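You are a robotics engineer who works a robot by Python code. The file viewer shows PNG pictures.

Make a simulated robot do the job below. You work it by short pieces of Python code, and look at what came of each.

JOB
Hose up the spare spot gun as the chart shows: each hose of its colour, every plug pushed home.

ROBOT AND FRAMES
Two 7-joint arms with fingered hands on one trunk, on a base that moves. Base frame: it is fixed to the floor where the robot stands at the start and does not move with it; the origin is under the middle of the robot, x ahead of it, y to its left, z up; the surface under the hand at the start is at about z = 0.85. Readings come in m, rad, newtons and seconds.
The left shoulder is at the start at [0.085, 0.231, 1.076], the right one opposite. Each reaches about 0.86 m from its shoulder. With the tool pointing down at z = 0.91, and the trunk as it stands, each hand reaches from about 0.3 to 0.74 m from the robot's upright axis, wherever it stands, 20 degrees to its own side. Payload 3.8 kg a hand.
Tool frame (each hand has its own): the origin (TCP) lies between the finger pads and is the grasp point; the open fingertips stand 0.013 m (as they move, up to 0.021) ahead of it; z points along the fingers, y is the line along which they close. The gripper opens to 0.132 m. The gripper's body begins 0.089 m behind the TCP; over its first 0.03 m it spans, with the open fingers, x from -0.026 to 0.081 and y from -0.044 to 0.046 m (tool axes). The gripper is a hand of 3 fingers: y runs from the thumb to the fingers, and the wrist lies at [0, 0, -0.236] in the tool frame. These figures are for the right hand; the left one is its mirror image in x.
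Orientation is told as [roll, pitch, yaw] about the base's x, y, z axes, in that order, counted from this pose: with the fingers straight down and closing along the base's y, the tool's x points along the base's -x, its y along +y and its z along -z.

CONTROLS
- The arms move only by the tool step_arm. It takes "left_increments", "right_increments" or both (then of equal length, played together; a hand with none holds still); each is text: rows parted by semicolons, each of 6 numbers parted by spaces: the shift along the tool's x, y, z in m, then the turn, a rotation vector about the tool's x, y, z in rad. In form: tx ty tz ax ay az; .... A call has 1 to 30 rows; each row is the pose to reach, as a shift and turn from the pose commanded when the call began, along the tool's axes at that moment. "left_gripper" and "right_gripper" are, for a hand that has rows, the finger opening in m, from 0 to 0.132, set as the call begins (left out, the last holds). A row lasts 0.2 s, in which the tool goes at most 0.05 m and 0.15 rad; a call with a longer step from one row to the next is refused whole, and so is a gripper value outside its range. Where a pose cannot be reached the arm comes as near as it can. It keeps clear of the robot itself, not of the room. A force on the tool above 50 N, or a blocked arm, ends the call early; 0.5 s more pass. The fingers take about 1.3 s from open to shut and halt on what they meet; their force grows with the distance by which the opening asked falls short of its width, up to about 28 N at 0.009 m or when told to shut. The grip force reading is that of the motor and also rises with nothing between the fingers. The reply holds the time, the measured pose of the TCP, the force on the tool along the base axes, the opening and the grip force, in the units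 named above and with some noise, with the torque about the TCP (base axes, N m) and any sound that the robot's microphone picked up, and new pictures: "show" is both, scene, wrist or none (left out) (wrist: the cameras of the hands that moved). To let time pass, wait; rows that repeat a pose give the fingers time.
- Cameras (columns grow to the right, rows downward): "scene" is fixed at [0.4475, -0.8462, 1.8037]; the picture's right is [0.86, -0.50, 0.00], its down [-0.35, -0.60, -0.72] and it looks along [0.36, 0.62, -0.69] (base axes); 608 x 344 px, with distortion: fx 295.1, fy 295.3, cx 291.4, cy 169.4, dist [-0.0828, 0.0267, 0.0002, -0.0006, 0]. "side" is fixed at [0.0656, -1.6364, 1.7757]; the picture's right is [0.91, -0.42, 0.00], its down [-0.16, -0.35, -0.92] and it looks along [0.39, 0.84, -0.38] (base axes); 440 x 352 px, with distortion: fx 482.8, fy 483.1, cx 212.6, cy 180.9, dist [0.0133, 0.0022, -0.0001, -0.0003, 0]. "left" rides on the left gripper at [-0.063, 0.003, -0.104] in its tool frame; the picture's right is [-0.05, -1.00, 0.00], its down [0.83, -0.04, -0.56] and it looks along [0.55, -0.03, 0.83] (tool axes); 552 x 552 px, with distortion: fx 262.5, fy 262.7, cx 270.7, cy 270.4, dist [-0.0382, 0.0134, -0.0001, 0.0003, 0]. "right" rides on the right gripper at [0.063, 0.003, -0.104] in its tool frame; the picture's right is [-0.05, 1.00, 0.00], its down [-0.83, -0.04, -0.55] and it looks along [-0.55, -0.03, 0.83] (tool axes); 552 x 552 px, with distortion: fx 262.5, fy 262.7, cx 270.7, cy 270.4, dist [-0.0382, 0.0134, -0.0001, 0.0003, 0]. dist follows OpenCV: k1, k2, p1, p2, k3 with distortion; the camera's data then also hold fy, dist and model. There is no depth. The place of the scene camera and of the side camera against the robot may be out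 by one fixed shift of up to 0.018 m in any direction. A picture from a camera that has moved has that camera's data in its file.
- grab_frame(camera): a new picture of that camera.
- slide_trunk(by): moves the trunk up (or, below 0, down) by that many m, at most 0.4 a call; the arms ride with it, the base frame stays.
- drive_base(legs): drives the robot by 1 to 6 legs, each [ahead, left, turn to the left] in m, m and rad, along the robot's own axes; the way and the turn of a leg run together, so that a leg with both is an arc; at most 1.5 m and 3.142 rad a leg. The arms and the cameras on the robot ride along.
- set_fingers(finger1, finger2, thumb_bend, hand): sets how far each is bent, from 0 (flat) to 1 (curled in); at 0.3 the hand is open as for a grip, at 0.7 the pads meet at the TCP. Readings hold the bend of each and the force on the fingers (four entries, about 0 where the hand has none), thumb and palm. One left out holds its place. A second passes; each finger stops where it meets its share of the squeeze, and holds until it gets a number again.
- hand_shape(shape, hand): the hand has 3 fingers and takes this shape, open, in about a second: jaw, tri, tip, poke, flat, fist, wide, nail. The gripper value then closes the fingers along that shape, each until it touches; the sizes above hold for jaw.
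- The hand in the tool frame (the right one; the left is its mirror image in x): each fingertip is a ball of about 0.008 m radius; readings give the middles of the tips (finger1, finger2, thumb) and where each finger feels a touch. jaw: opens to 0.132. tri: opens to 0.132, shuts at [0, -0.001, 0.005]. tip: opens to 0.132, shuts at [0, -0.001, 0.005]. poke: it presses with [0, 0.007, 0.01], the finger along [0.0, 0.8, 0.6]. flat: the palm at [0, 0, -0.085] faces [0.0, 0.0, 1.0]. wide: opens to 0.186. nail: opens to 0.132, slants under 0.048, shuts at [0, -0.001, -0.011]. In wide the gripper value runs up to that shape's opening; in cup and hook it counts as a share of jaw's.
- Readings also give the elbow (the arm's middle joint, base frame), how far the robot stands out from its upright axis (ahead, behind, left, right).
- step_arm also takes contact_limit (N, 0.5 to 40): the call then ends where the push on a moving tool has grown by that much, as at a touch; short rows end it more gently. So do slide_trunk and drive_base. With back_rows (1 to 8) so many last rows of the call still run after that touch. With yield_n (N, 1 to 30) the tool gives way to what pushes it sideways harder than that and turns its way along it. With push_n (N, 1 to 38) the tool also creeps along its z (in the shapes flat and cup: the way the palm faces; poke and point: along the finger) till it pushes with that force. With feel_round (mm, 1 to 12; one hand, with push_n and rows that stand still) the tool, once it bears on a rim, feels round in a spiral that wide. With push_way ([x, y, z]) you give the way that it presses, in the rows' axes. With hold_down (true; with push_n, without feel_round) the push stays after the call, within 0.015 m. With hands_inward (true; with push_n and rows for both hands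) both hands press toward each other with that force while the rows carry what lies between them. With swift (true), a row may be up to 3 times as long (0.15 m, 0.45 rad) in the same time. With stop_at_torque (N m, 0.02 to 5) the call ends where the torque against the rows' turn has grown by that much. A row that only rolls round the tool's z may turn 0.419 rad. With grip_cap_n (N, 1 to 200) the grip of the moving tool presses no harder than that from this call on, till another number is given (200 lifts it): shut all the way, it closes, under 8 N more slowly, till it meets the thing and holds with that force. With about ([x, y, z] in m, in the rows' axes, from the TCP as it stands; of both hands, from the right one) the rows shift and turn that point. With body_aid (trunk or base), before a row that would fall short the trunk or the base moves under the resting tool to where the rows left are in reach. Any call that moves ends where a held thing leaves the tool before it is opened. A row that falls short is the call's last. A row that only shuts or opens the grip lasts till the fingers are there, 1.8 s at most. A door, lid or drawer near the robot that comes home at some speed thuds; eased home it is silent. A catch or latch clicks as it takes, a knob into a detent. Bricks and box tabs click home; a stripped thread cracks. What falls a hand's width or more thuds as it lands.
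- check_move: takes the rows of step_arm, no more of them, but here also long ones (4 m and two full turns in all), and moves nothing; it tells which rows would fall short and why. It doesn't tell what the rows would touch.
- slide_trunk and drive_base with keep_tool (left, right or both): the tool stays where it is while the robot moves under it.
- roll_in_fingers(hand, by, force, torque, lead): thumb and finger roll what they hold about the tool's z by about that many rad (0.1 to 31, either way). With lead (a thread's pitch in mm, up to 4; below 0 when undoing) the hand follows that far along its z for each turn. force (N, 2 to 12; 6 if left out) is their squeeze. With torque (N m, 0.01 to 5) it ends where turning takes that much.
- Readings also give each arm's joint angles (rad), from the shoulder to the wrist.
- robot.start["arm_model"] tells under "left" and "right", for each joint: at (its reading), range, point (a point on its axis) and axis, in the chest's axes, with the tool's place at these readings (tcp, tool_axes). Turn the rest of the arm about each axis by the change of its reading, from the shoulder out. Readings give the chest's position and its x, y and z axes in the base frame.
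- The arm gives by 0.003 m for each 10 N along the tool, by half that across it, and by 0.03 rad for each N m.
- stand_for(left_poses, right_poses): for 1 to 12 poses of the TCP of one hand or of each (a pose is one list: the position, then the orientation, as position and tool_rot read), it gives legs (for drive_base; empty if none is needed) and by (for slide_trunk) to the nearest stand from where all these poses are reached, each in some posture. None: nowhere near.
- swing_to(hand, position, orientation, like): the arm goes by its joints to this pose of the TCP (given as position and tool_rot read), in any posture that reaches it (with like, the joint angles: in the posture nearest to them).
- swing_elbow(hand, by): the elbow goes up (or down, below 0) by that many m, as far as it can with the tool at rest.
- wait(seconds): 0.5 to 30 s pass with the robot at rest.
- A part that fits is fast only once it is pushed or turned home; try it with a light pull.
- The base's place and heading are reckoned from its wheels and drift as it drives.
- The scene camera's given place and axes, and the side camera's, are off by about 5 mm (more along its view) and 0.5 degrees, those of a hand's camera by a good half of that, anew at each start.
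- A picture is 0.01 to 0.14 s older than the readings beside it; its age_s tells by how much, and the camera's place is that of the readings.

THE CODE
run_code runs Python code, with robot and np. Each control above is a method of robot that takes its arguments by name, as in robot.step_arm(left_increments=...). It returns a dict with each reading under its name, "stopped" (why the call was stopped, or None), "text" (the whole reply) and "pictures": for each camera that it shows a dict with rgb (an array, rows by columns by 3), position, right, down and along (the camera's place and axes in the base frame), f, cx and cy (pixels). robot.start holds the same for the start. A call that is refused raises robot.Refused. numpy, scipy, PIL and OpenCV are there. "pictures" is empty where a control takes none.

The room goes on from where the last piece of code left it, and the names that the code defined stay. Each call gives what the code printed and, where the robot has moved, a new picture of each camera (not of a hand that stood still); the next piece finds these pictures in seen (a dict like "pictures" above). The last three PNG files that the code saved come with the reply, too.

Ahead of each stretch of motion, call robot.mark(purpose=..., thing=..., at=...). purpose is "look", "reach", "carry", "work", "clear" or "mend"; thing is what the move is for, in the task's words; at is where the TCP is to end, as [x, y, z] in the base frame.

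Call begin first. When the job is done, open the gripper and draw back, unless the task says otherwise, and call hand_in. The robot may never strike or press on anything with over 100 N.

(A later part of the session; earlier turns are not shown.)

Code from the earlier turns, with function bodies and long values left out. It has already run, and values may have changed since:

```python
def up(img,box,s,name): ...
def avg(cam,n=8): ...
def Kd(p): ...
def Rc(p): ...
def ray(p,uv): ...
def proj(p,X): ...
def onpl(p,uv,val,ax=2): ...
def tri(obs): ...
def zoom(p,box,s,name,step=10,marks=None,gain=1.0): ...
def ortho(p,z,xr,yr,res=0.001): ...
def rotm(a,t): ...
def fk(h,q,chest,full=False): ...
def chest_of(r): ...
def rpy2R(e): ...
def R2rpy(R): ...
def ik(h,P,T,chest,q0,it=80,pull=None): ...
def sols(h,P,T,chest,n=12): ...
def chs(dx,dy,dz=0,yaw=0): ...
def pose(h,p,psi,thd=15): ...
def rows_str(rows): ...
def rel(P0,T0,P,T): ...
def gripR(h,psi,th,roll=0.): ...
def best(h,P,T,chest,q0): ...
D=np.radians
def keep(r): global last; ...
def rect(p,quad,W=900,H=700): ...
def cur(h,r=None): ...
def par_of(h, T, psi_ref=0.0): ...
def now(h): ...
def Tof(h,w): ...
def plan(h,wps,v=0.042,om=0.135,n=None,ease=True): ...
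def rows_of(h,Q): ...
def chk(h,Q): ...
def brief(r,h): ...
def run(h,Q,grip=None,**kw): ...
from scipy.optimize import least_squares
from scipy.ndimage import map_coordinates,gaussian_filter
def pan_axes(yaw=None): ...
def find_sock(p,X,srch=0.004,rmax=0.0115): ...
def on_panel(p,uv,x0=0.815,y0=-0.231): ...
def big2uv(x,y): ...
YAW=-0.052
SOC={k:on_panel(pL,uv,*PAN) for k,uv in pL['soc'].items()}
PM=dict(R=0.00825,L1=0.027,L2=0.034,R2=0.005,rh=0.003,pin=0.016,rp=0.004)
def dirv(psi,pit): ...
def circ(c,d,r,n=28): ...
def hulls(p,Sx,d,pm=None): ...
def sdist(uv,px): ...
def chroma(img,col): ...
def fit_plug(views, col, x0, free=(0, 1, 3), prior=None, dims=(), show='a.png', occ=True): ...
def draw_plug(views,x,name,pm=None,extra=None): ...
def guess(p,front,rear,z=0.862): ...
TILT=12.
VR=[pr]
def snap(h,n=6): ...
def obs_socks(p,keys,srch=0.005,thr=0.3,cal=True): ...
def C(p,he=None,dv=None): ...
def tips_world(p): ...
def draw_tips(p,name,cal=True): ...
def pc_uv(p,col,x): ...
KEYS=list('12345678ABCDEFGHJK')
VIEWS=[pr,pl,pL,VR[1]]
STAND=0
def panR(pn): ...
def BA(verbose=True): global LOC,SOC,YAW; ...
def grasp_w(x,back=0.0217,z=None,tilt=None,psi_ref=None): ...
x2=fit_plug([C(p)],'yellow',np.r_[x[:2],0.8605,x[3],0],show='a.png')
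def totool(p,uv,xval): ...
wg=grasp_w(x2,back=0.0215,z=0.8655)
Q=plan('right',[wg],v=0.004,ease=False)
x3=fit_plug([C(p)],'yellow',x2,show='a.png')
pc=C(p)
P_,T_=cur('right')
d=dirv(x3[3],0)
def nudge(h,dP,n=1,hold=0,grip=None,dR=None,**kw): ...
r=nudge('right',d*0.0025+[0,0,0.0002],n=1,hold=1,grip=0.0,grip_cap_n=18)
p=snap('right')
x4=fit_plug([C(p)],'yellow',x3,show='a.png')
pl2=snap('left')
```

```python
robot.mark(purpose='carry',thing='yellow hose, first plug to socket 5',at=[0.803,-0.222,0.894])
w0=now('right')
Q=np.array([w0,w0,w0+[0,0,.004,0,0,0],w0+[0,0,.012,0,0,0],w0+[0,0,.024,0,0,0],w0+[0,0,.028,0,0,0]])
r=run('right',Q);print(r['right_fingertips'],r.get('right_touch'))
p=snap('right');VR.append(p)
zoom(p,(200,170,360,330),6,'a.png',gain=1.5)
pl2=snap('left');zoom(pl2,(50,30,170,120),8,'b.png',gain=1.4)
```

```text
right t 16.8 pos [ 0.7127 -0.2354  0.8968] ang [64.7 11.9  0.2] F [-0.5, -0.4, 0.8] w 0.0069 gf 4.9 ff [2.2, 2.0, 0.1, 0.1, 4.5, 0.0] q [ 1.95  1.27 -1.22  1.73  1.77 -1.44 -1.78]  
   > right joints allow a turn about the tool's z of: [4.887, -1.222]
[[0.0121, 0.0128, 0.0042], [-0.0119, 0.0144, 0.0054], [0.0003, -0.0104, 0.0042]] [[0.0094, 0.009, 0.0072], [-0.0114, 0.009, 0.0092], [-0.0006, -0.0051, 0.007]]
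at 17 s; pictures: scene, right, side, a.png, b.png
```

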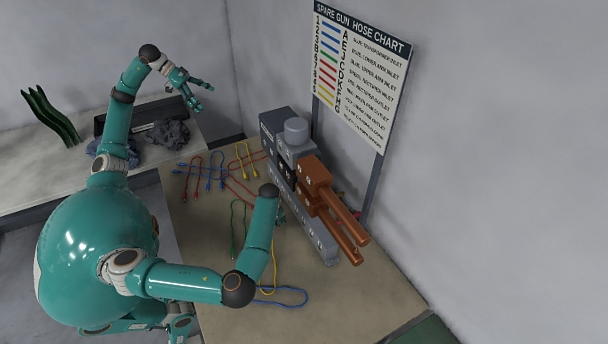

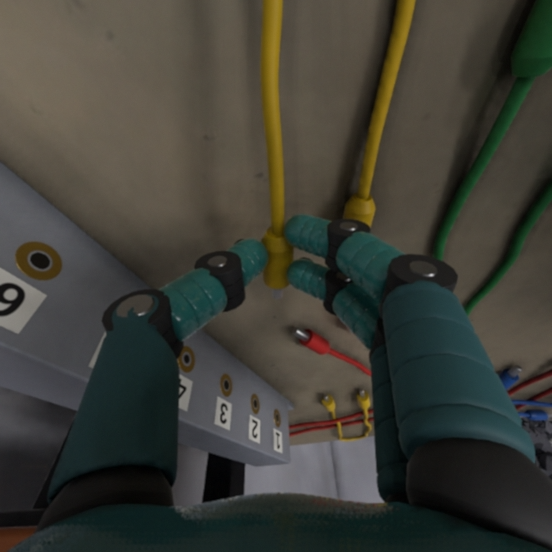

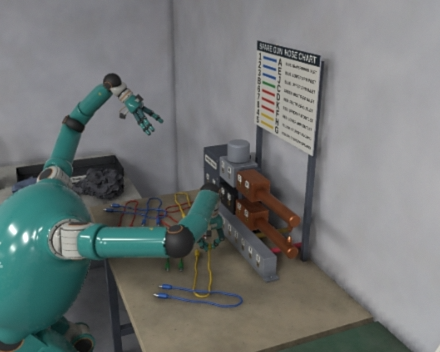

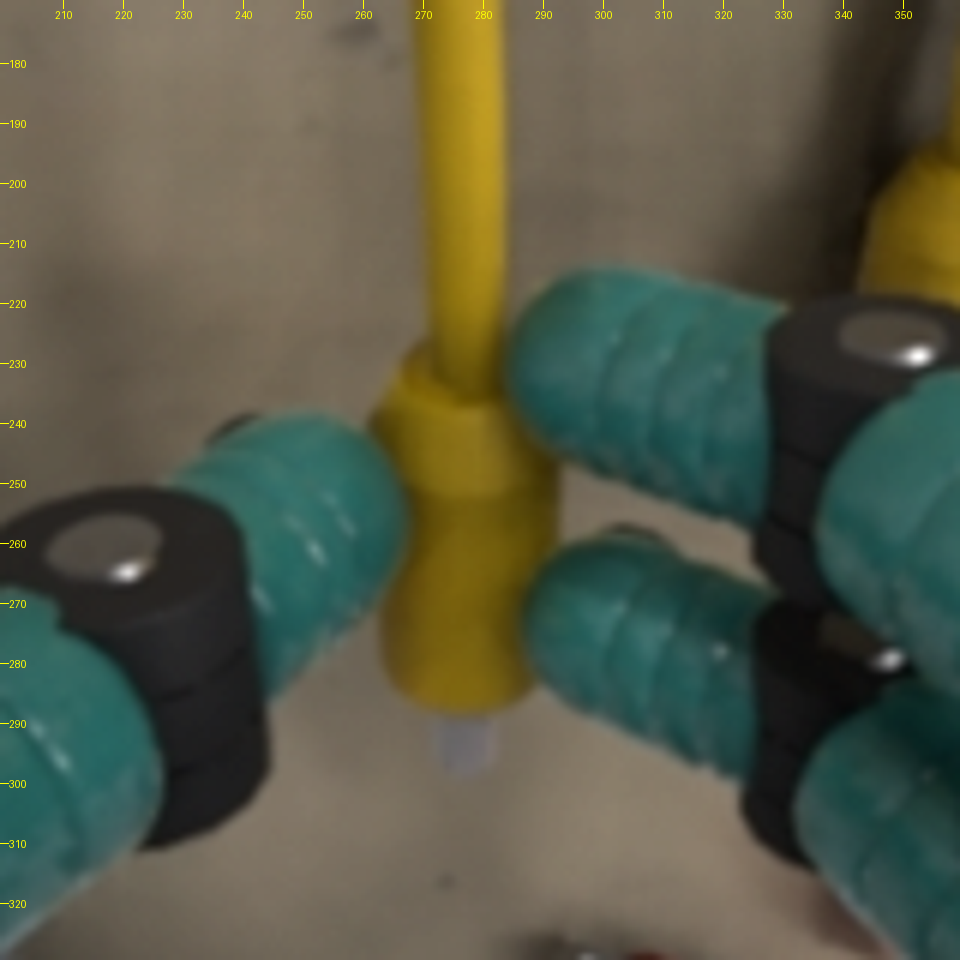

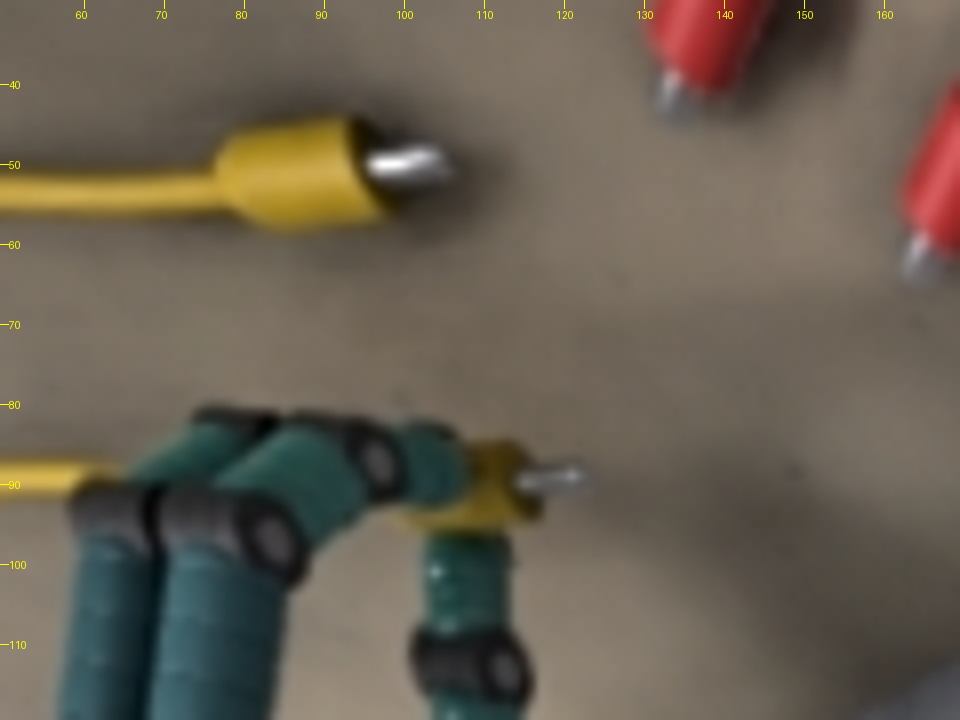

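```python
def finger_mask(p,uv):
    h=p['hand'];P_,T_=cur(h,p['r']);pc=C(p) if not p.get('iscal') else p;bad=np.zeros(len(uv),bool)
    for t in np.array(p['r'][h+'_fingertips']):
        s=np.sign(t[1]);a=t+[0,0.0003*s,0];b=t+[0,s*.016,-.019];c_=b+[0,s*.011,-.033]
        for u0,u1,rad in [(a,b,.0078),(b,c_,.011)]:
            for f_ in np.linspace(0,1,7):
                X=P_+T_@(u0+(u1-u0)*f_);q=proj(pc,X)[0];zc=(X-pc['position'])@pc['along']
                bad|=np.linalg.norm(uv-q,axis=1)<rad*262/zc
    return bad
def contour(pc,x,pm):
    Sx=x[:3];d=dirv(x[3],x[4]);v=pc['position']-(Sx-d*.012);ax=v@d;u=v-ax*d;rho=np.linalg.norm(u);u/=rho;l=np.cross(d,u)
    pts=[];tan=[];wt=[]
    def line(s0,r0,s1,r1,n,w):
        for sg in (1,-1):
            sl=(r1-r0)/(s1-s0);ca=np.clip((r0+sl*((ax-.012)-s0))/rho,-1,1);e=ca*u+sg*np.sqrt(1-ca*ca)*l
            a,b=Sx+d*s0+r0*e,Sx+d*s1+r1*e
            for f_ in np.linspace(.1,.9,n): pts.append(a+(b-a)*f_);tan.append(b-a);wt.append(w)
    def arc(s,r,lim,n,w,flip=1):
        for a in np.linspace(-lim,lim,n): pts.append(Sx+d*s+r*(flip*np.cos(a)*u+np.sin(a)*l));tan.append(-flip*np.sin(a)*u+np.cos(a)*l);wt.append(w)
    line(0,pm['R'],-pm['L1'],pm['R'],12,1);arc(0,pm['R'],1.2,13,1);arc(-pm['L1'],pm['R'],.9,9,.7)
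    line(-pm['L1'],pm['R'],-pm['L2'],pm['R2'],3,.5)
    if ax<0:
        arc(-pm['L2'],pm['R2'],.9,7,.7);hid=min(.012,(pm['R']-pm['rp']*.3)*(-ax+.012)/rho)
        line(hid,pm['rp'],pm['pin']-.002,pm['rp'],3,.6)
    else: line(.003,pm['rp'],pm['pin']-.002,pm['rp'],3,.4)
    return np.array(pts),np.array(tan),np.array(wt)
def efit(views,x0,sig,pm=None,show='a.png',dims=(),srch=(5,3,2,1.5)):
    pm=dict(pm or PM);x=np.array(x0,float);x0=x.copy();sig=np.array(sig,float);pcs=[C(p) for p in views]
    ims=[[gaussian_filter(np.sqrt(p['rgb'][...,c].astype(float)+8),0.7) for c in range(3)] for p in views]
    d0=dirv(x0[3],0);B=np.array([d0,[-d0[1],d0[0],0],[0,0,1]])
    for sr in srch:
        M=[]
        for p,pc,im in zip(views,pcs,ims):
            X,Tn,w_=contour(pc,x,pm);uv=proj(pc,X);t=proj(pc,X+Tn/np.linalg.norm(Tn,axis=1)[:,None]*1e-4)-uv;t/=np.linalg.norm(t,axis=1)[:,None]+1e-12;nn=np.c_[-t[:,1],t[:,0]]
            scale=min(1,0.15/np.linalg.norm(pc['position']-x[:3])+.3)
            o=np.arange(-sr*scale,sr*scale+.01,.1);q=uv[:,None]+nn[:,None]*o[None,:,None]
            g=0
            for c_ in im:
                a=q+nn[:,None]*.6;b=q-nn[:,None]*.6
                g=g+(map_coordinates(c_,[a[...,1],a[...,0]],order=1,mode='nearest')-map_coordinates(c_,[b[...,1],b[...,0]],order=1,mode='nearest'))**2
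            g=np.sqrt(g);k=(g*np.exp(-(o/(1.5*sr*scale))**2)).argmax(1);gm=g[np.arange(len(k)),k]
            ok=(k>0)&(k<len(o)-1)&(gm>.2)&~finger_mask(p,uv)&(uv.min(1)>2)&(uv.max(1)<549)
            if p.get('bad') is not None: ok&=~p['bad'](uv)
            M.append((uv+nn*o[k][:,None],nn,w_*ok*np.minimum(1,gm/.6)))
        sc_=np.array([1e-3]*3+[.02,.02])
        def unp(v):
            q=dict(pm)
            for i,k in enumerate(dims):q[k]=pm[k]+v[5+i]*1e-3
            return x+v[:5]*sc_,q
        def res(v):
            y,q=unp(v);out=[]
            for pc,(m,nn,w_) in zip(pcs,M): out.append(((proj(pc,contour(pc,y,q)[0])-m)*nn).sum(1)*w_/.5)
            return np.concatenate(out+[np.r_[B@(y-x0)[:3],(y-x0)[3:]]/sig*1.5])
        s=least_squares(lambda v:res(v-1),np.ones(5+len(dims)),diff_step=.02,loss='soft_l1',max_nfev=12);x,pm=unp(s.x-1)
    if show:
        draw_plug(pcs,x,show,pm)
    efit.rms=np.sqrt((s.fun[:-5]**2).sum()/max(1,sum((m[2]>0).sum() for m in M)))*.5;efit.n=[int((m[2]>0).sum()) for m in M]
    return (x,pm) if dims else x
PMY=dict(PM,rp=0.003)
print(efit([VR[3]],x3,[.005,.005,.00005,.2,.0005],PMY,dims=('R','L1','L2','R2','rp'),show='b.png'),efit.rms,efit.n)
print(efit([VR[2]],x3,[.005,.005,.00005,.2,.0005],PMY,dims=('R','L1','L2','R2','rp'),show=None),efit.rms,efit.n)
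print(efit([VR[1]],x3,[.005,.005,.00005,.2,.0005],PMY,dims=('R','L1','L2','R2','rp'),show=None),efit.rms,efit.n)
P_,T_=cur('right');g=np.r_[P_+d*.022+[0,0,-.0075],x3[3],0]
xh=efit([VR[5]],g,[.004,.004,.001,.2,.05],PMY,show='a.png');print(xh,xh[:3]-P_,efit.rms,efit.n)
xh2=efit([VR[5],pl2],g,[.004,.004,.002,.2,.1],PMY,show='c.png');print(xh2,efit.rms,efit.n)
```

```text
(array([ 0.7219, -0.2145,  0.8605,  1.1277, -0.    ]), {'R': np.float64(0.008073903899687278), 'L1': np.float64(0.024863402456468866), 'L2': np.float64(0.030908277045359245), 'R2': np.float64(0.004915735918790041), 'rh': 0.003, 'pin': 0.016, 'rp': np.float64(0.002932040415710308)}) 0.12044270951641592 [65]
(array([ 0.7222, -0.2156,  0.8605,  1.1214,  0.    ]), {'R': np.float64(0.0076209717056908155), 'L1': np.float64(0.025046791273501453), 'L2': np.float64(0.03113782114417175), 'R2': np.float64(0.004793347145315831), 'rh': 0.003, 'pin': 0.016, 'rp': np.float64(0.0030029948555132273)}) 0.14735969907723703 [65]
(array([ 0.7225, -0.214 ,  0.8605,  1.1284,  0.    ]), {'R': np.float64(0.007886610283139113), 'L1': np.float64(0.025864352793014255), 'L2': np.float64(0.0320376158455985), 'R2': np.float64(0.004809545044945727), 'rh': 0.003, 'pin': 0.016, 'rp': np.float64(0.0022873338297236985)}) 0.13343379885725373 [65]
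[ 0.7199 -0.2142  0.8882  1.1062 -0.0065] [ 0.0072  0.0212 -0.0086] 0.2677056916416693 [42]
[ 0.72   -0.2141  0.888   1.1064 -0.0081] 0.2811467902986586 [44, 52]
at 17 s; pictures: b.png, a.png, c.png
```

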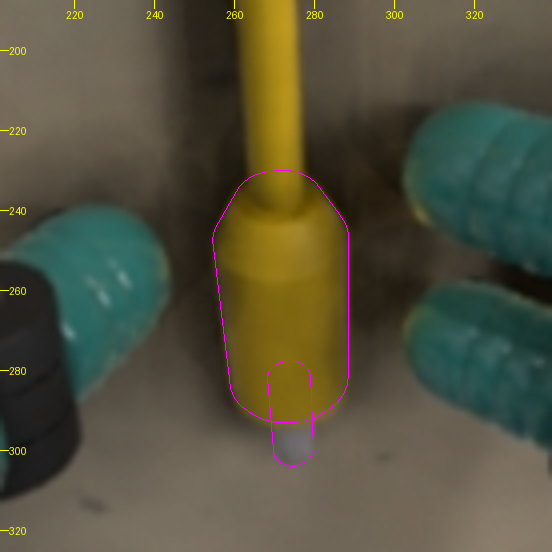

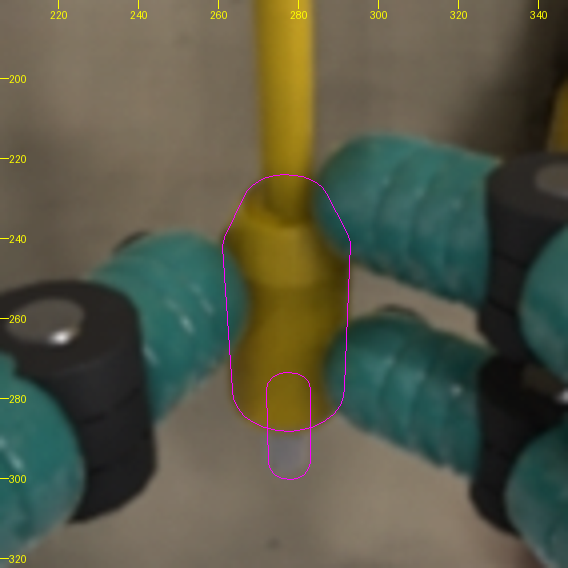

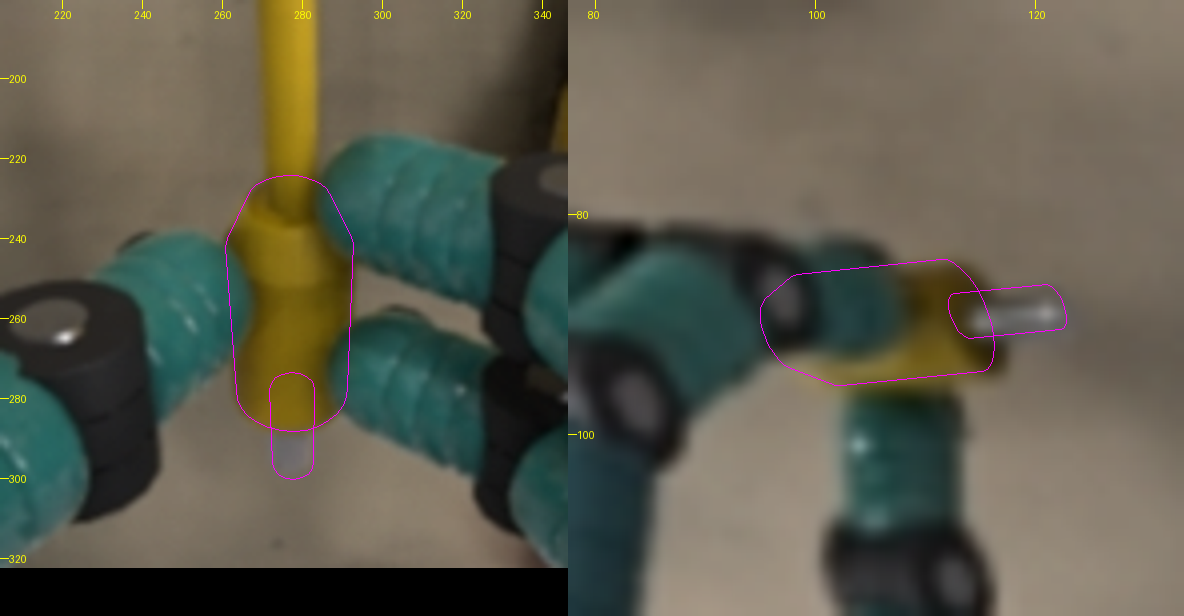

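```python
PM.update(R=0.0079,L1=0.0252,L2=0.0313,R2=0.0048);PMY=dict(PM,rp=0.003)
def PMc(col): return PMY if col=='yellow' else PM
INH={}
def set_inh(h,x,r=None):
    P_,T_=cur(h,r);INH[h]=(T_.T@(x[:3]-P_),T_.T@dirv(x[3],x[4]))
def get_inh(h,r=None):
    P_,T_=cur(h,r);s,d=INH[h];d=T_@d;return np.r_[P_+T_@s,np.arctan2(d[1],d[0]),np.arcsin(d[2])]
def sock_w(h,key,gap,roll=0.,off=(0,0),psi_ref=0):
    # tool pose that puts the plug's shoulder `gap` in front of the socket, on its axis
    n,e1,e2=pan_axes();s,d=INH[h]
    f=lambda v:(gripR(h,v[0],v[1],D(roll))@d-n)
    v=least_squares(f,[YAW,D(TILT)]).x;T=gripR(h,v[0],v[1],D(roll))
    P=SOC[key]-n*gap+e1*off[0]+e2*off[1]-T@s
    return np.r_[P,np.degrees(v[0])+psi_ref,np.degrees(v[1]),roll]
xh=efit([VR[5]],g,[.004,.004,.001,.2,.05],PMY,show=None);set_inh('right',xh);print(INH)
wp=sock_w('right','5',0.026);print(wp)
w0=now('right');mid=np.r_[0.755,-0.228,0.899,25,TILT,0]
Q=plan('right',[mid,wp],v=0.025);t=chk('right',Q);print(len(Q),t)
if 'fall short' not in t:
    r=run('right',Q)
    p=snap('right');p['stand']=STAND
    zoom(p,(140,150,420,400),4,'b.png',gain=1.4,marks=proj(C(p),[SOC[k] for k in '456']))
    xh=efit([p],get_inh('right'),[.002,.002,.001,.1,.05],PMY,show='a.png');print(xh-get_inh('right'))
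```

```text
{'right': (array([-0.0216,  0.0025,  0.0155]), array([-0.9804, -0.0162,  0.1963]))}
[ 0.7752 -0.2237  0.8981 -2.3123 11.3214  0.    ]
10 every row is in reach
right fingertips at the last pose, as now bent (base frame): [[0.765, -0.209, 0.889], [0.788, -0.209, 0.894], [0.775, -0.234, 0.893]]
right t 19.0 pos [ 0.7678 -0.2234  0.8973] ang [ 8.1 11.9 -0.1] F [0.1, -0.4, 1.3] w 0.0002 gf 7.1 ff [0.0, 0.1, 0.0, 0.0, 0.0, 0.0] q [ 2.05  1.11 -1.31  1.59  1.58 -1.47 -0.76] STOP stopped in row 10 (right hand): the held thing left the tool; the commanded pose is now the measured one
   > right joints allow a turn about the tool's z of: [3.665, -2.094]
   > stopped in row 10 (right hand): the held thing left the tool; the commanded pose is now the measured one
[-0.0004  0.003  -0.0002  0.0533 -0.0187]
at 19 s; pictures: scene, right, side, b.png, a.png
```

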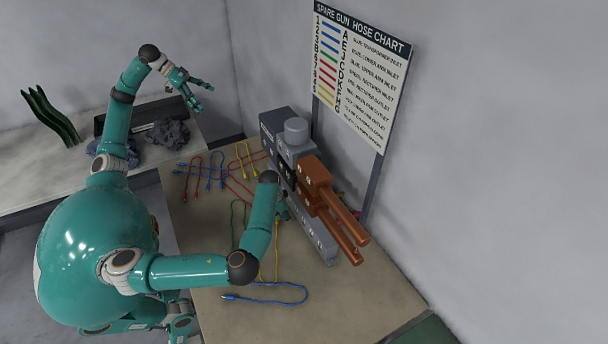

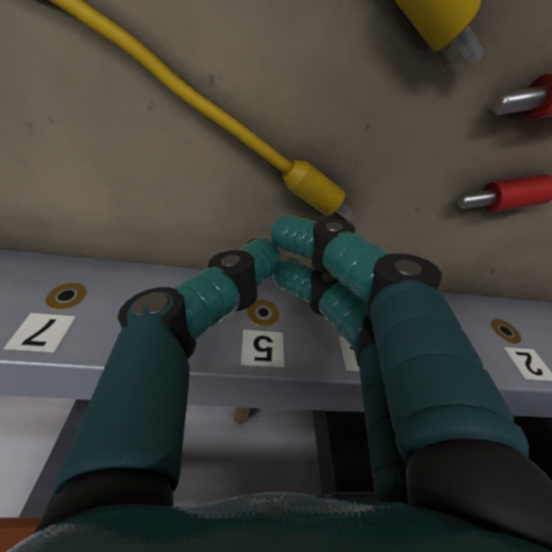

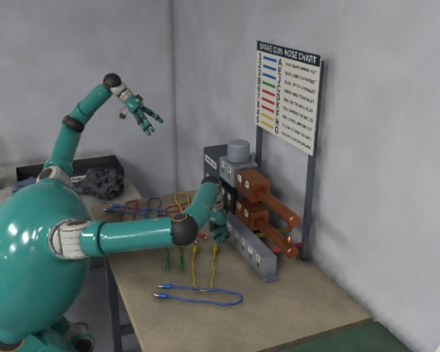

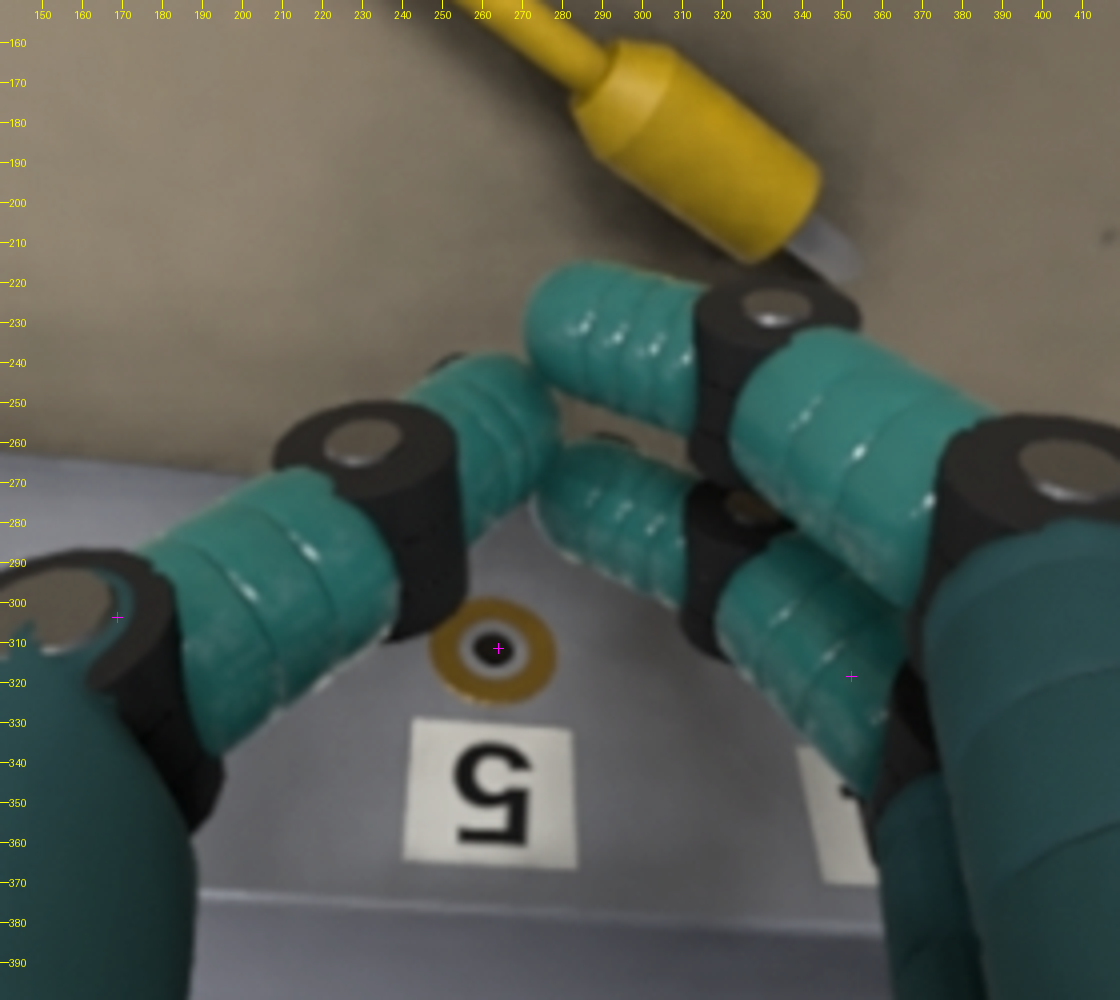

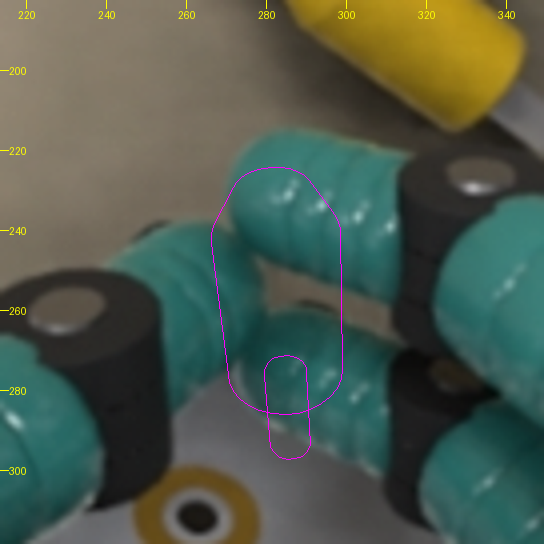

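```python
VIEWS+= [VR[2],VR[3],VR[5],p]
for v in (VR[2],VR[3],VR[5]): v['stand']=0
def vis_keys(p,keys=KEYS):
    pc=C(p);out=[];n,e1,e2=pan_axes()
    for k in keys:
        if (SOC[k]-pc['position'])@pc['along']<0.03: continue
        uv=proj(pc,[SOC[k]+0.011*(np.cos(a)*e1+np.sin(a)*e2) for a in np.linspace(0,6.28,9)])
        if uv.min()<3 or uv.max()>548 or uv[:,1].max()>488 or finger_mask(p,uv).any(): continue
        out.append(k)
    return out
for v in (VR[2],VR[3],VR[5],p): obs_socks(v,vis_keys(v,'12345678'),srch=0.003,thr=0.12)
BA(2)
g=guess(C(p),(335,201),(289,166),0.8605);x=efit([p],g,[.005,.005,.0002,.2,.002],PMY,show='a.png');print(x,np.degrees(x[3]))
robot.mark(purpose='mend',thing='yellow hose, first plug',at=list(x[:2])+[0.862])
r=keep(robot.hand_shape(shape='nail',hand='right'));brief(r,'right');print(r['right_fingertips'])
TILT=10.
wg=grasp_w(x,z=0.895)
Q=plan('right',[wg]);print(len(Q));Q=np.vstack([Q,Q[-1:]])
r=run('right',Q,grip=0.028);print(r['right_fingertips'],r['right_bend'])
p=snap('right');zoom(p,(40,150,500,400),3,'b.png',step=20,gain=1.6)
pl2=snap('left');zoom(pl2,(50,30,210,170),6,'c.png',gain=1.4)
```

```text
1 [-0.4 -1.4] 0.08  | 2 [-0.4 -1.7] 0.08  | 3 [-0.3 -2. ] 0.04  | 4 [ 0.1 -2.1] 0.03  | 
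1 [ 0.1 -0.2] 0.08  | 2 [ 0.1 -0.2] 0.07  | 3 [ 0.2 -0.2] 0.05  | 4 [0.4 0. ] 0.03  | 
1 [ 0.  -0.4] 0.11  | 2 [ 0.1 -0.2] 0.06  | 3 [ 0.3 -0.3] 0.04  | 6 [ 0.9 -0.8] 0.02  | 
2 [-0.5  0.1] 0.03  | 5 [-1.   0.1] 0.15 x | 7 [-2.3 -0.3] 0.03  | 
0 right rms 0.15 dv [-0.1 -0.3  0.   0.9 -0.  -0.1]
1 left rms 0.08 dv [ 0.1  0.  -0.  -0.   0.3  0.1]
2 left rms 0.09 dv [-0.  -0.  -0.   0.2 -0.5 -0.2]
3 right rms 0.10 dv [ 0.1 -0.   0.   0.  -0.3  0.9]
4 right rms 0.11 dv [ 0.1  0.9 -0.3 -1.3  0.3 -0.8]
5 right rms 0.06 dv [-0.1 -0.2 -0.  -0.  -0.1  0.3]
6 right rms 0.06 dv [-0.2  0.1 -0.1  0.2 -0.3 -0.3]
7 right rms 0.04 dv [ 0.2 -0.2  0.4  0.3  0.3 -0.1]
HE L [ 0.4 -1.  -0.9  2.  -2.5 -0.4] [1.2 1.5 1.2 2.5 2.1 2. ] 
HE R [-0.5  0.5  1.1  2.6 -1.6 -1.5] [0.6 1.  0.9 1.3 2.1 1.9] 
panel [ 0.8249 -0.224   0.8869 -0.0589 -0.0001 -0.0007] [0.4 0.6 1.2 2.1 1.9 1.3] gun [-0.0008  0.0013  0.0014]
[ 0.758  -0.191   0.8606  1.018   0.0002] 58.32564106305831
right t 19.9 pos [ 0.768  -0.2231  0.897 ] ang [ 8.1 11.9 -0.1] F [-0.4, 0.5, -0.3] w 0.1317 gf 0.1 ff [0.0, 0.0, 0.0, 0.1, 0.0, 0.0] q [ 2.05  1.11 -1.31  1.59  1.58 -1.47 -0.76]  
[[0.0125, 0.0716, 0.0065], [-0.0124, 0.07, 0.0071], [-0.0005, -0.0713, 0.0068]]
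8
right t 22.2 pos [ 0.7453 -0.2099  0.8943] ang [58.2  9.9 -0.1] F [-0.2, -0.5, -0.8] w 0.0287 gf 0.1 ff [0.0, 0.0, 0.0, 0.0, 0.1, 0.0] q [ 2.    1.12 -1.24  1.57  1.72 -1.48 -1.67]  
   > right joints allow a turn about the tool's z of: [4.712, -1.222]
[[0.0117, 0.022, -0.0111], [-0.0127, 0.0226, -0.0112], [0.0003, -0.0228, -0.0123]] [0.67, 0.66, 0.51]
at 22 s; pictures: scene, right, side, a.png, b.png, c.png
```

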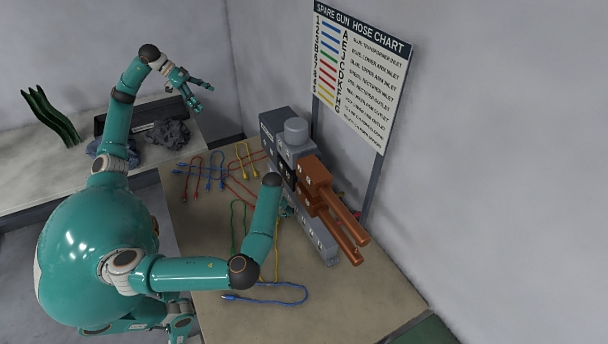

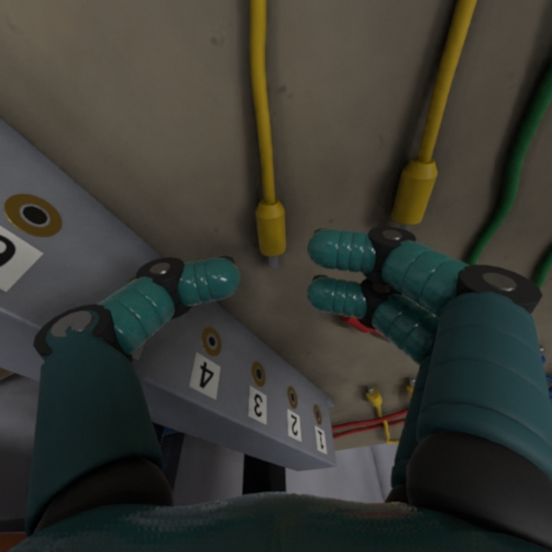

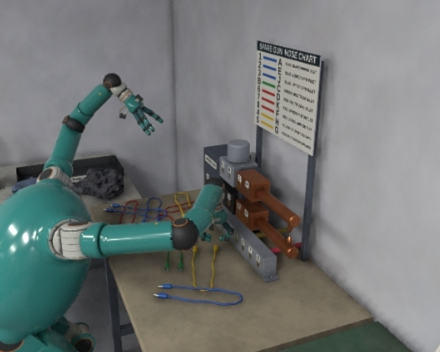

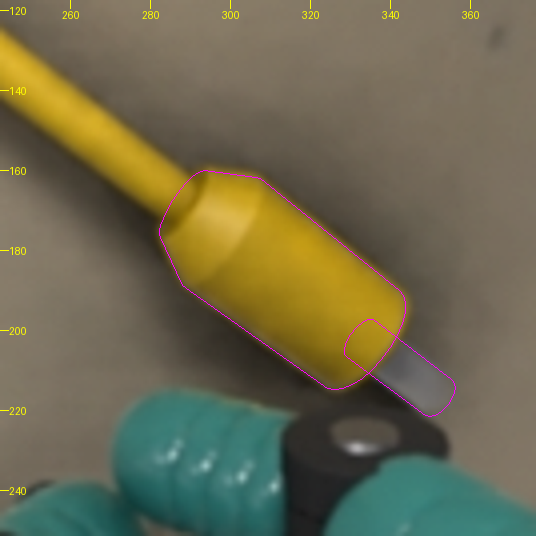

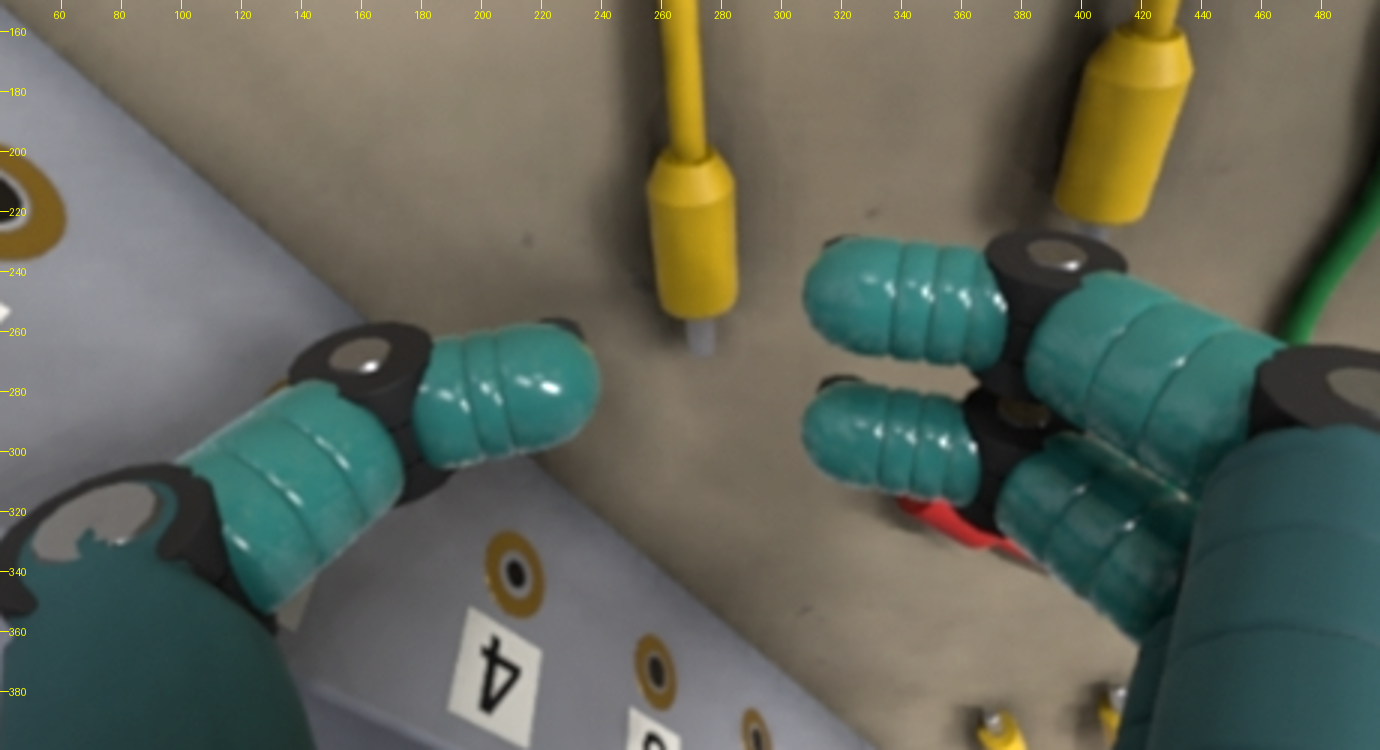

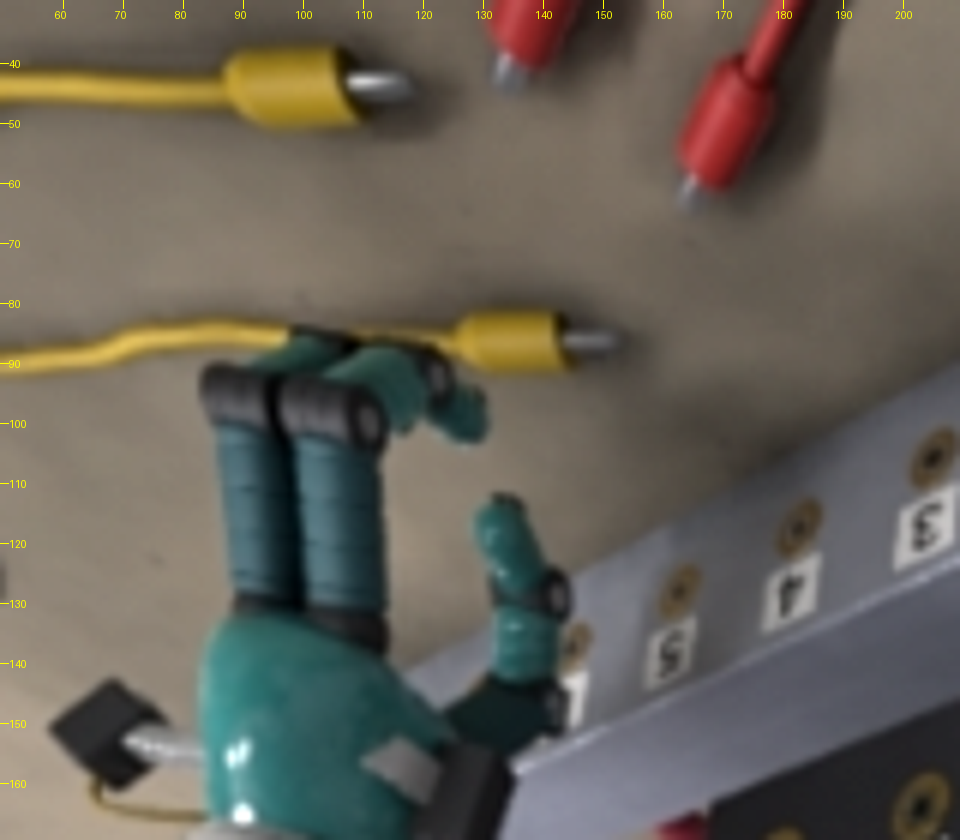

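```python
def finger_mask(p,uv):
    h=p['hand'];P_,T_=cur(h,p['r']);pc=C(p);bad=np.zeros(len(uv),bool);nail=p['r'][h+'_shape']=='nail'
    for t in np.array(p['r'][h+'_fingertips']):
        s=np.sign(t[1]);a=t.copy();sl=nail and t[2]<-0.005
        b=t+([0,s*.023,-.008] if sl else [0,s*.016,-.019]);c_=b+([0,s*.016,-.028] if sl else [0,s*.011,-.033]);e=np.array([t[0],s*.035,-.09])
        for u0,u1,rad in [(a,b,.0078),(b,c_,.0115),(c_,e,.013)]:
            for f_ in np.linspace(0,1,7):
                X=P_+T_@(u0+(u1-u0)*f_);q=proj(pc,X)[0];zc=(X-pc['position'])@pc['along']
                bad|=np.linalg.norm(uv-q,axis=1)<rad*262/zc
    return bad
x2=efit([p],x,[.005,.005,.0002,.2,.002],PMY,show=None);print(x2)
BACK=0.0172
wg=grasp_w(x2,back=BACK,z=0.849)
Q=plan('right',[wg+[0,0,.012,0,0,0],wg],v=0.005,ease=False)
r=run('right',Q,contact_limit=3.5);print(r['right_fingertips'],r.get('right_touch'),tips_world({'hand':'right','r':r}))
p=snap('right')
x3=efit([p],x2,[.005,.005,.0002,.2,.002],PMY,show='a.png');P_,T_=cur('right');d=dirv(x3[3],0);print(x3,(x3[:3]-P_)@d,T_.T@(x3[:3]-P_))
draw_tips(p,'b.png')
```

```text
[ 0.757  -0.1931  0.8607  1.0204  0.0003]
right t 24.6 pos [ 0.75   -0.2064  0.85  ] ang [58.1 10.  -0.2] F [0.1, -0.1, -0.2] w 0.0282 gf 0.0 ff [0.0, 0.0, 0.0, 0.0, 0.1, 0.0] q [ 1.94  1.11 -1.28  1.58  1.67 -1.4  -1.67]  
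   > right joints allow a turn about the tool's z of: [4.712, -1.222]
[[0.0117, 0.022, -0.0111], [-0.0127, 0.0226, -0.0112], [0.0003, -0.0228, -0.0123]] None [[ 0.7242 -0.2062  0.8588]
 [ 0.7364 -0.1855  0.8632]
 [ 0.768  -0.2205  0.8621]]
[ 0.7574 -0.1917  0.8609  1.0201  0.0004] 0.01639903336960152 [-0.018   0.0014 -0.0079]
at 25 s; pictures: scene, right, side, a.png, b.png
```

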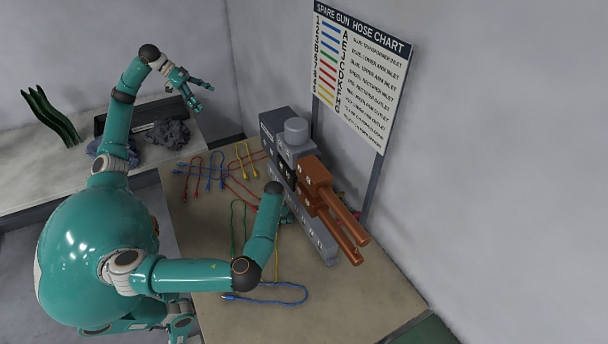

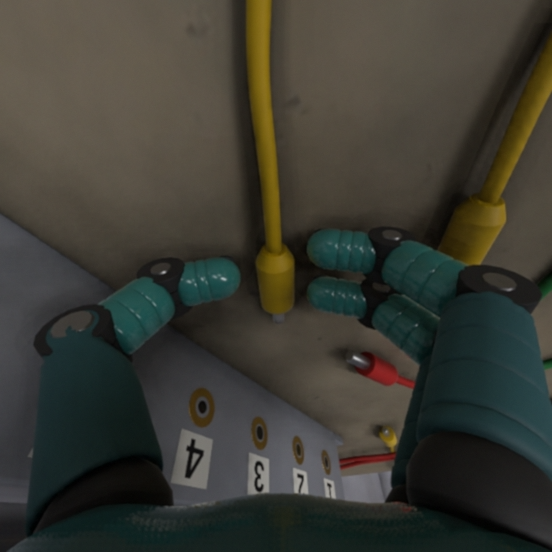

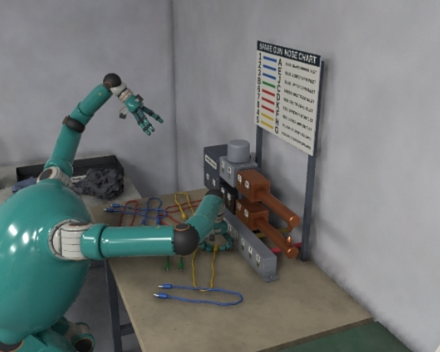

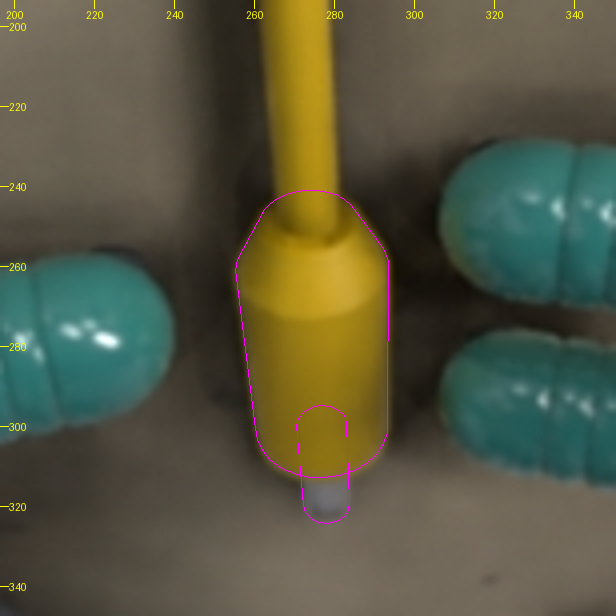

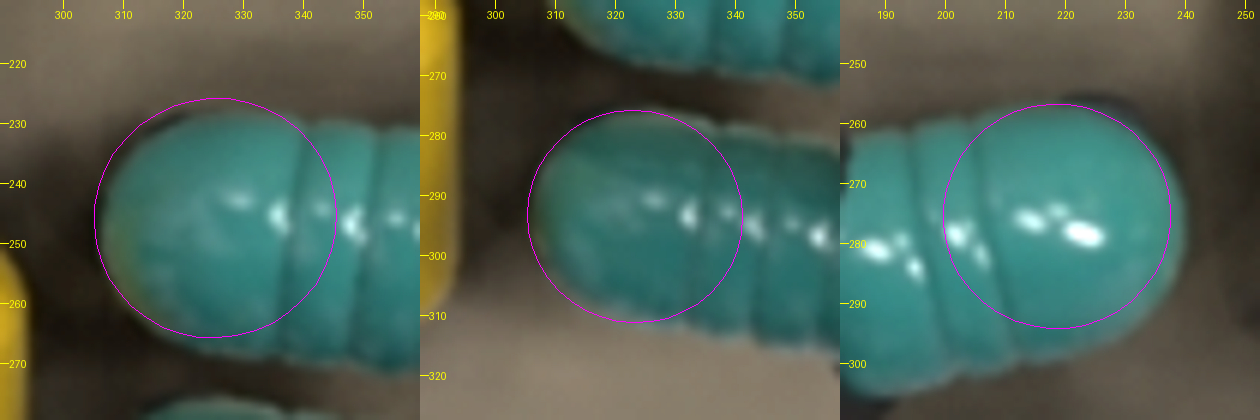

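```python
P_,T_=cur('right');dn=list(map(float,T_.T@np.array([0,0,-1.])))
r=nudge('right',[0,0,0],n=3,push_n=4,push_way=dn);print(r['right_fingertips'],r.get('right_touch'),tips_world({'hand':'right','r':r})[:,2])
```

```text
right t 25.4 pos [ 0.7481 -0.2063  0.8494] ang [58.1 10.  -0.2] F [-0.3, -0.7, 4.5] w 0.0282 gf 0.0 ff [3.7, 0.0, 0.0, 0.0, 0.0, 0.0] q [ 1.94  1.1  -1.28  1.58  1.67 -1.39 -1.67]  
   > right joints allow a turn about the tool's z of: [4.712, -1.222]
[[0.0125, 0.0212, -0.0127], [-0.0127, 0.0226, -0.0112], [0.0003, -0.0228, -0.0123]] [[0.0163, 0.0163, -0.004], None, None] [0.8597 0.8626 0.8615]
at 25 s; pictures: scene, side
```

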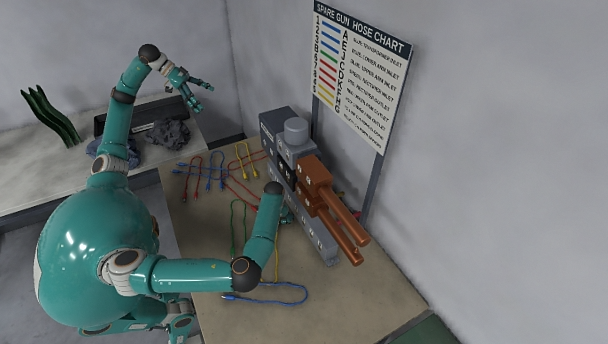

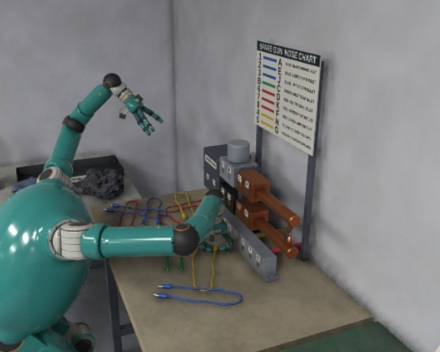

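```python
r=nudge('right',[0,0,0],n=4,grip=0.0,grip_cap_n=15,push_n=4,push_way=dn);print(r['right_fingertips'],r.get('right_touch'),tips_world({'hand':'right','r':r})[:,2])
p=snap('right')
x4=efit([p],x3,[.004,.004,.002,.2,.05],PMY,show='a.png');P_,T_=cur('right');d=dirv(x3[3],0);print(x4,(x4[:3]-P_)@d,T_.T@(x4[:3]-P_))
```

```text
right t 27.3 pos [ 0.7487 -0.2062  0.8496] ang [58.6  9.9  0. ] F [-1.1, 1.8, 3.5] w 0.0097 gf 15.0 ff [9.0, 6.0, 0.1, 0.0, 12.4, 0.0] q [ 1.94  1.1  -1.28  1.58  1.67 -1.39 -1.68]  
   > right joints allow a turn about the tool's z of: [4.712, -1.222]
[[0.012, 0.0111, -0.012], [-0.0116, 0.012, -0.011], [-0.0002, -0.0147, -0.0128]] [[0.0122, 0.008, -0.0096], [-0.0108, 0.0058, -0.0102], [0.0002, -0.009, -0.0121]] [0.8594 0.8624 0.8622]
[ 0.7581 -0.1923  0.8601  0.9732 -0.0011] 0.016773011096163044 [-0.0183 -0.0007 -0.0075]
at 27 s; pictures: scene, right, side, a.png
```

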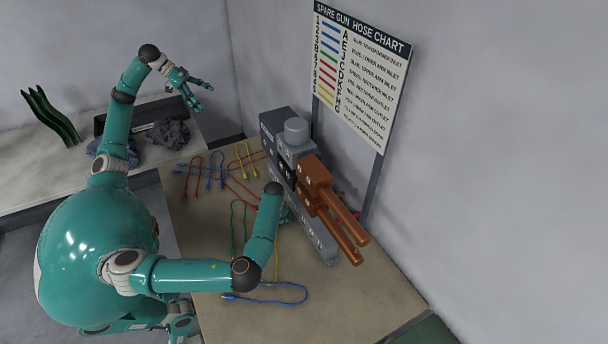

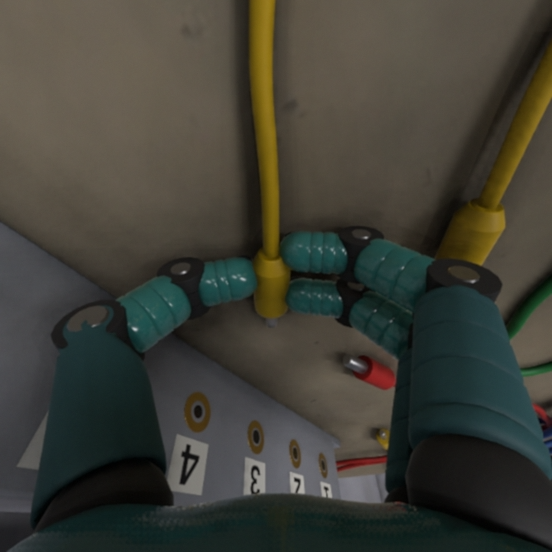

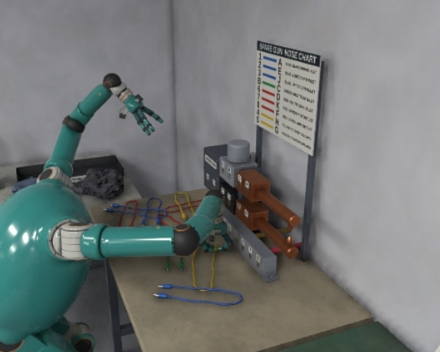

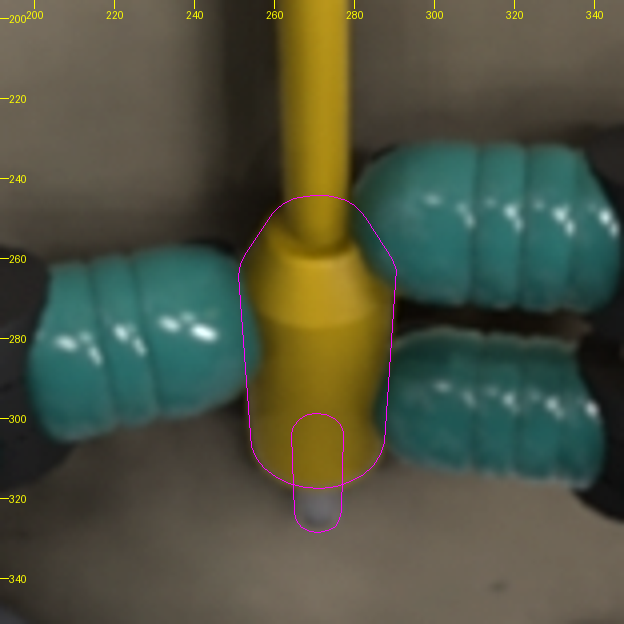

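```python
robot.mark(purpose='carry',thing='yellow hose, first plug to socket 5',at=[0.806,-0.223,0.877])
set_inh('right',x4)
w0=now('right')
Q=np.array([w0+[0,0,.006,0,0,0],w0+[0,0,.014,0,0,0],w0+[0,0,.024,-3,0,0],w0+[0,-.002,.031,-9,0,0]])
r=run('right',Q);print(r['right_fingertips'],r.get('right_touch'))
p=snap('right');pl2=snap('left')
xh=efit([p],get_inh('right'),[.003,.003,.001,.1,.1],PMY,show='a.png');P_,T_=cur('right');print(xh,T_.T@(xh[:3]-P_),efit.rms)
xh2=efit([p,pl2],get_inh('right'),[.003,.003,.002,.1,.1],PMY,show='b.png');print(xh2,T_.T@(xh2[:3]-P_),efit.rms)
```

```text
right t 28.5 pos [ 0.7494 -0.2067  0.8779] ang [49.6 10.  -0. ] F [0.7, 0.5, -0.7] w 0.0084 gf 10.2 ff [4.7, 5.0, 0.0, 0.0, 9.8, 0.0] q [ 1.98  1.12 -1.26  1.59  1.68 -1.44 -1.51]  
   > right joints allow a turn about the tool's z of: [4.538, -1.396]
[[0.0126, 0.0108, -0.0112], [-0.0116, 0.012, -0.011], [-0.0002, -0.0147, -0.0128]] [[0.0092, 0.0049, -0.0104], [-0.0111, 0.0058, -0.0101], [-0.0001, -0.0096, -0.0105]]
[ 0.7611 -0.1954  0.888   0.8145  0.0225] [-0.0177 -0.0016 -0.0071] 0.2954967927568801
[ 0.7601 -0.1966  0.8891  0.8174  0.0013] [-0.0163 -0.0016 -0.0085] 0.272277117802224
at 29 s; pictures: scene, right, side, a.png, b.png
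```

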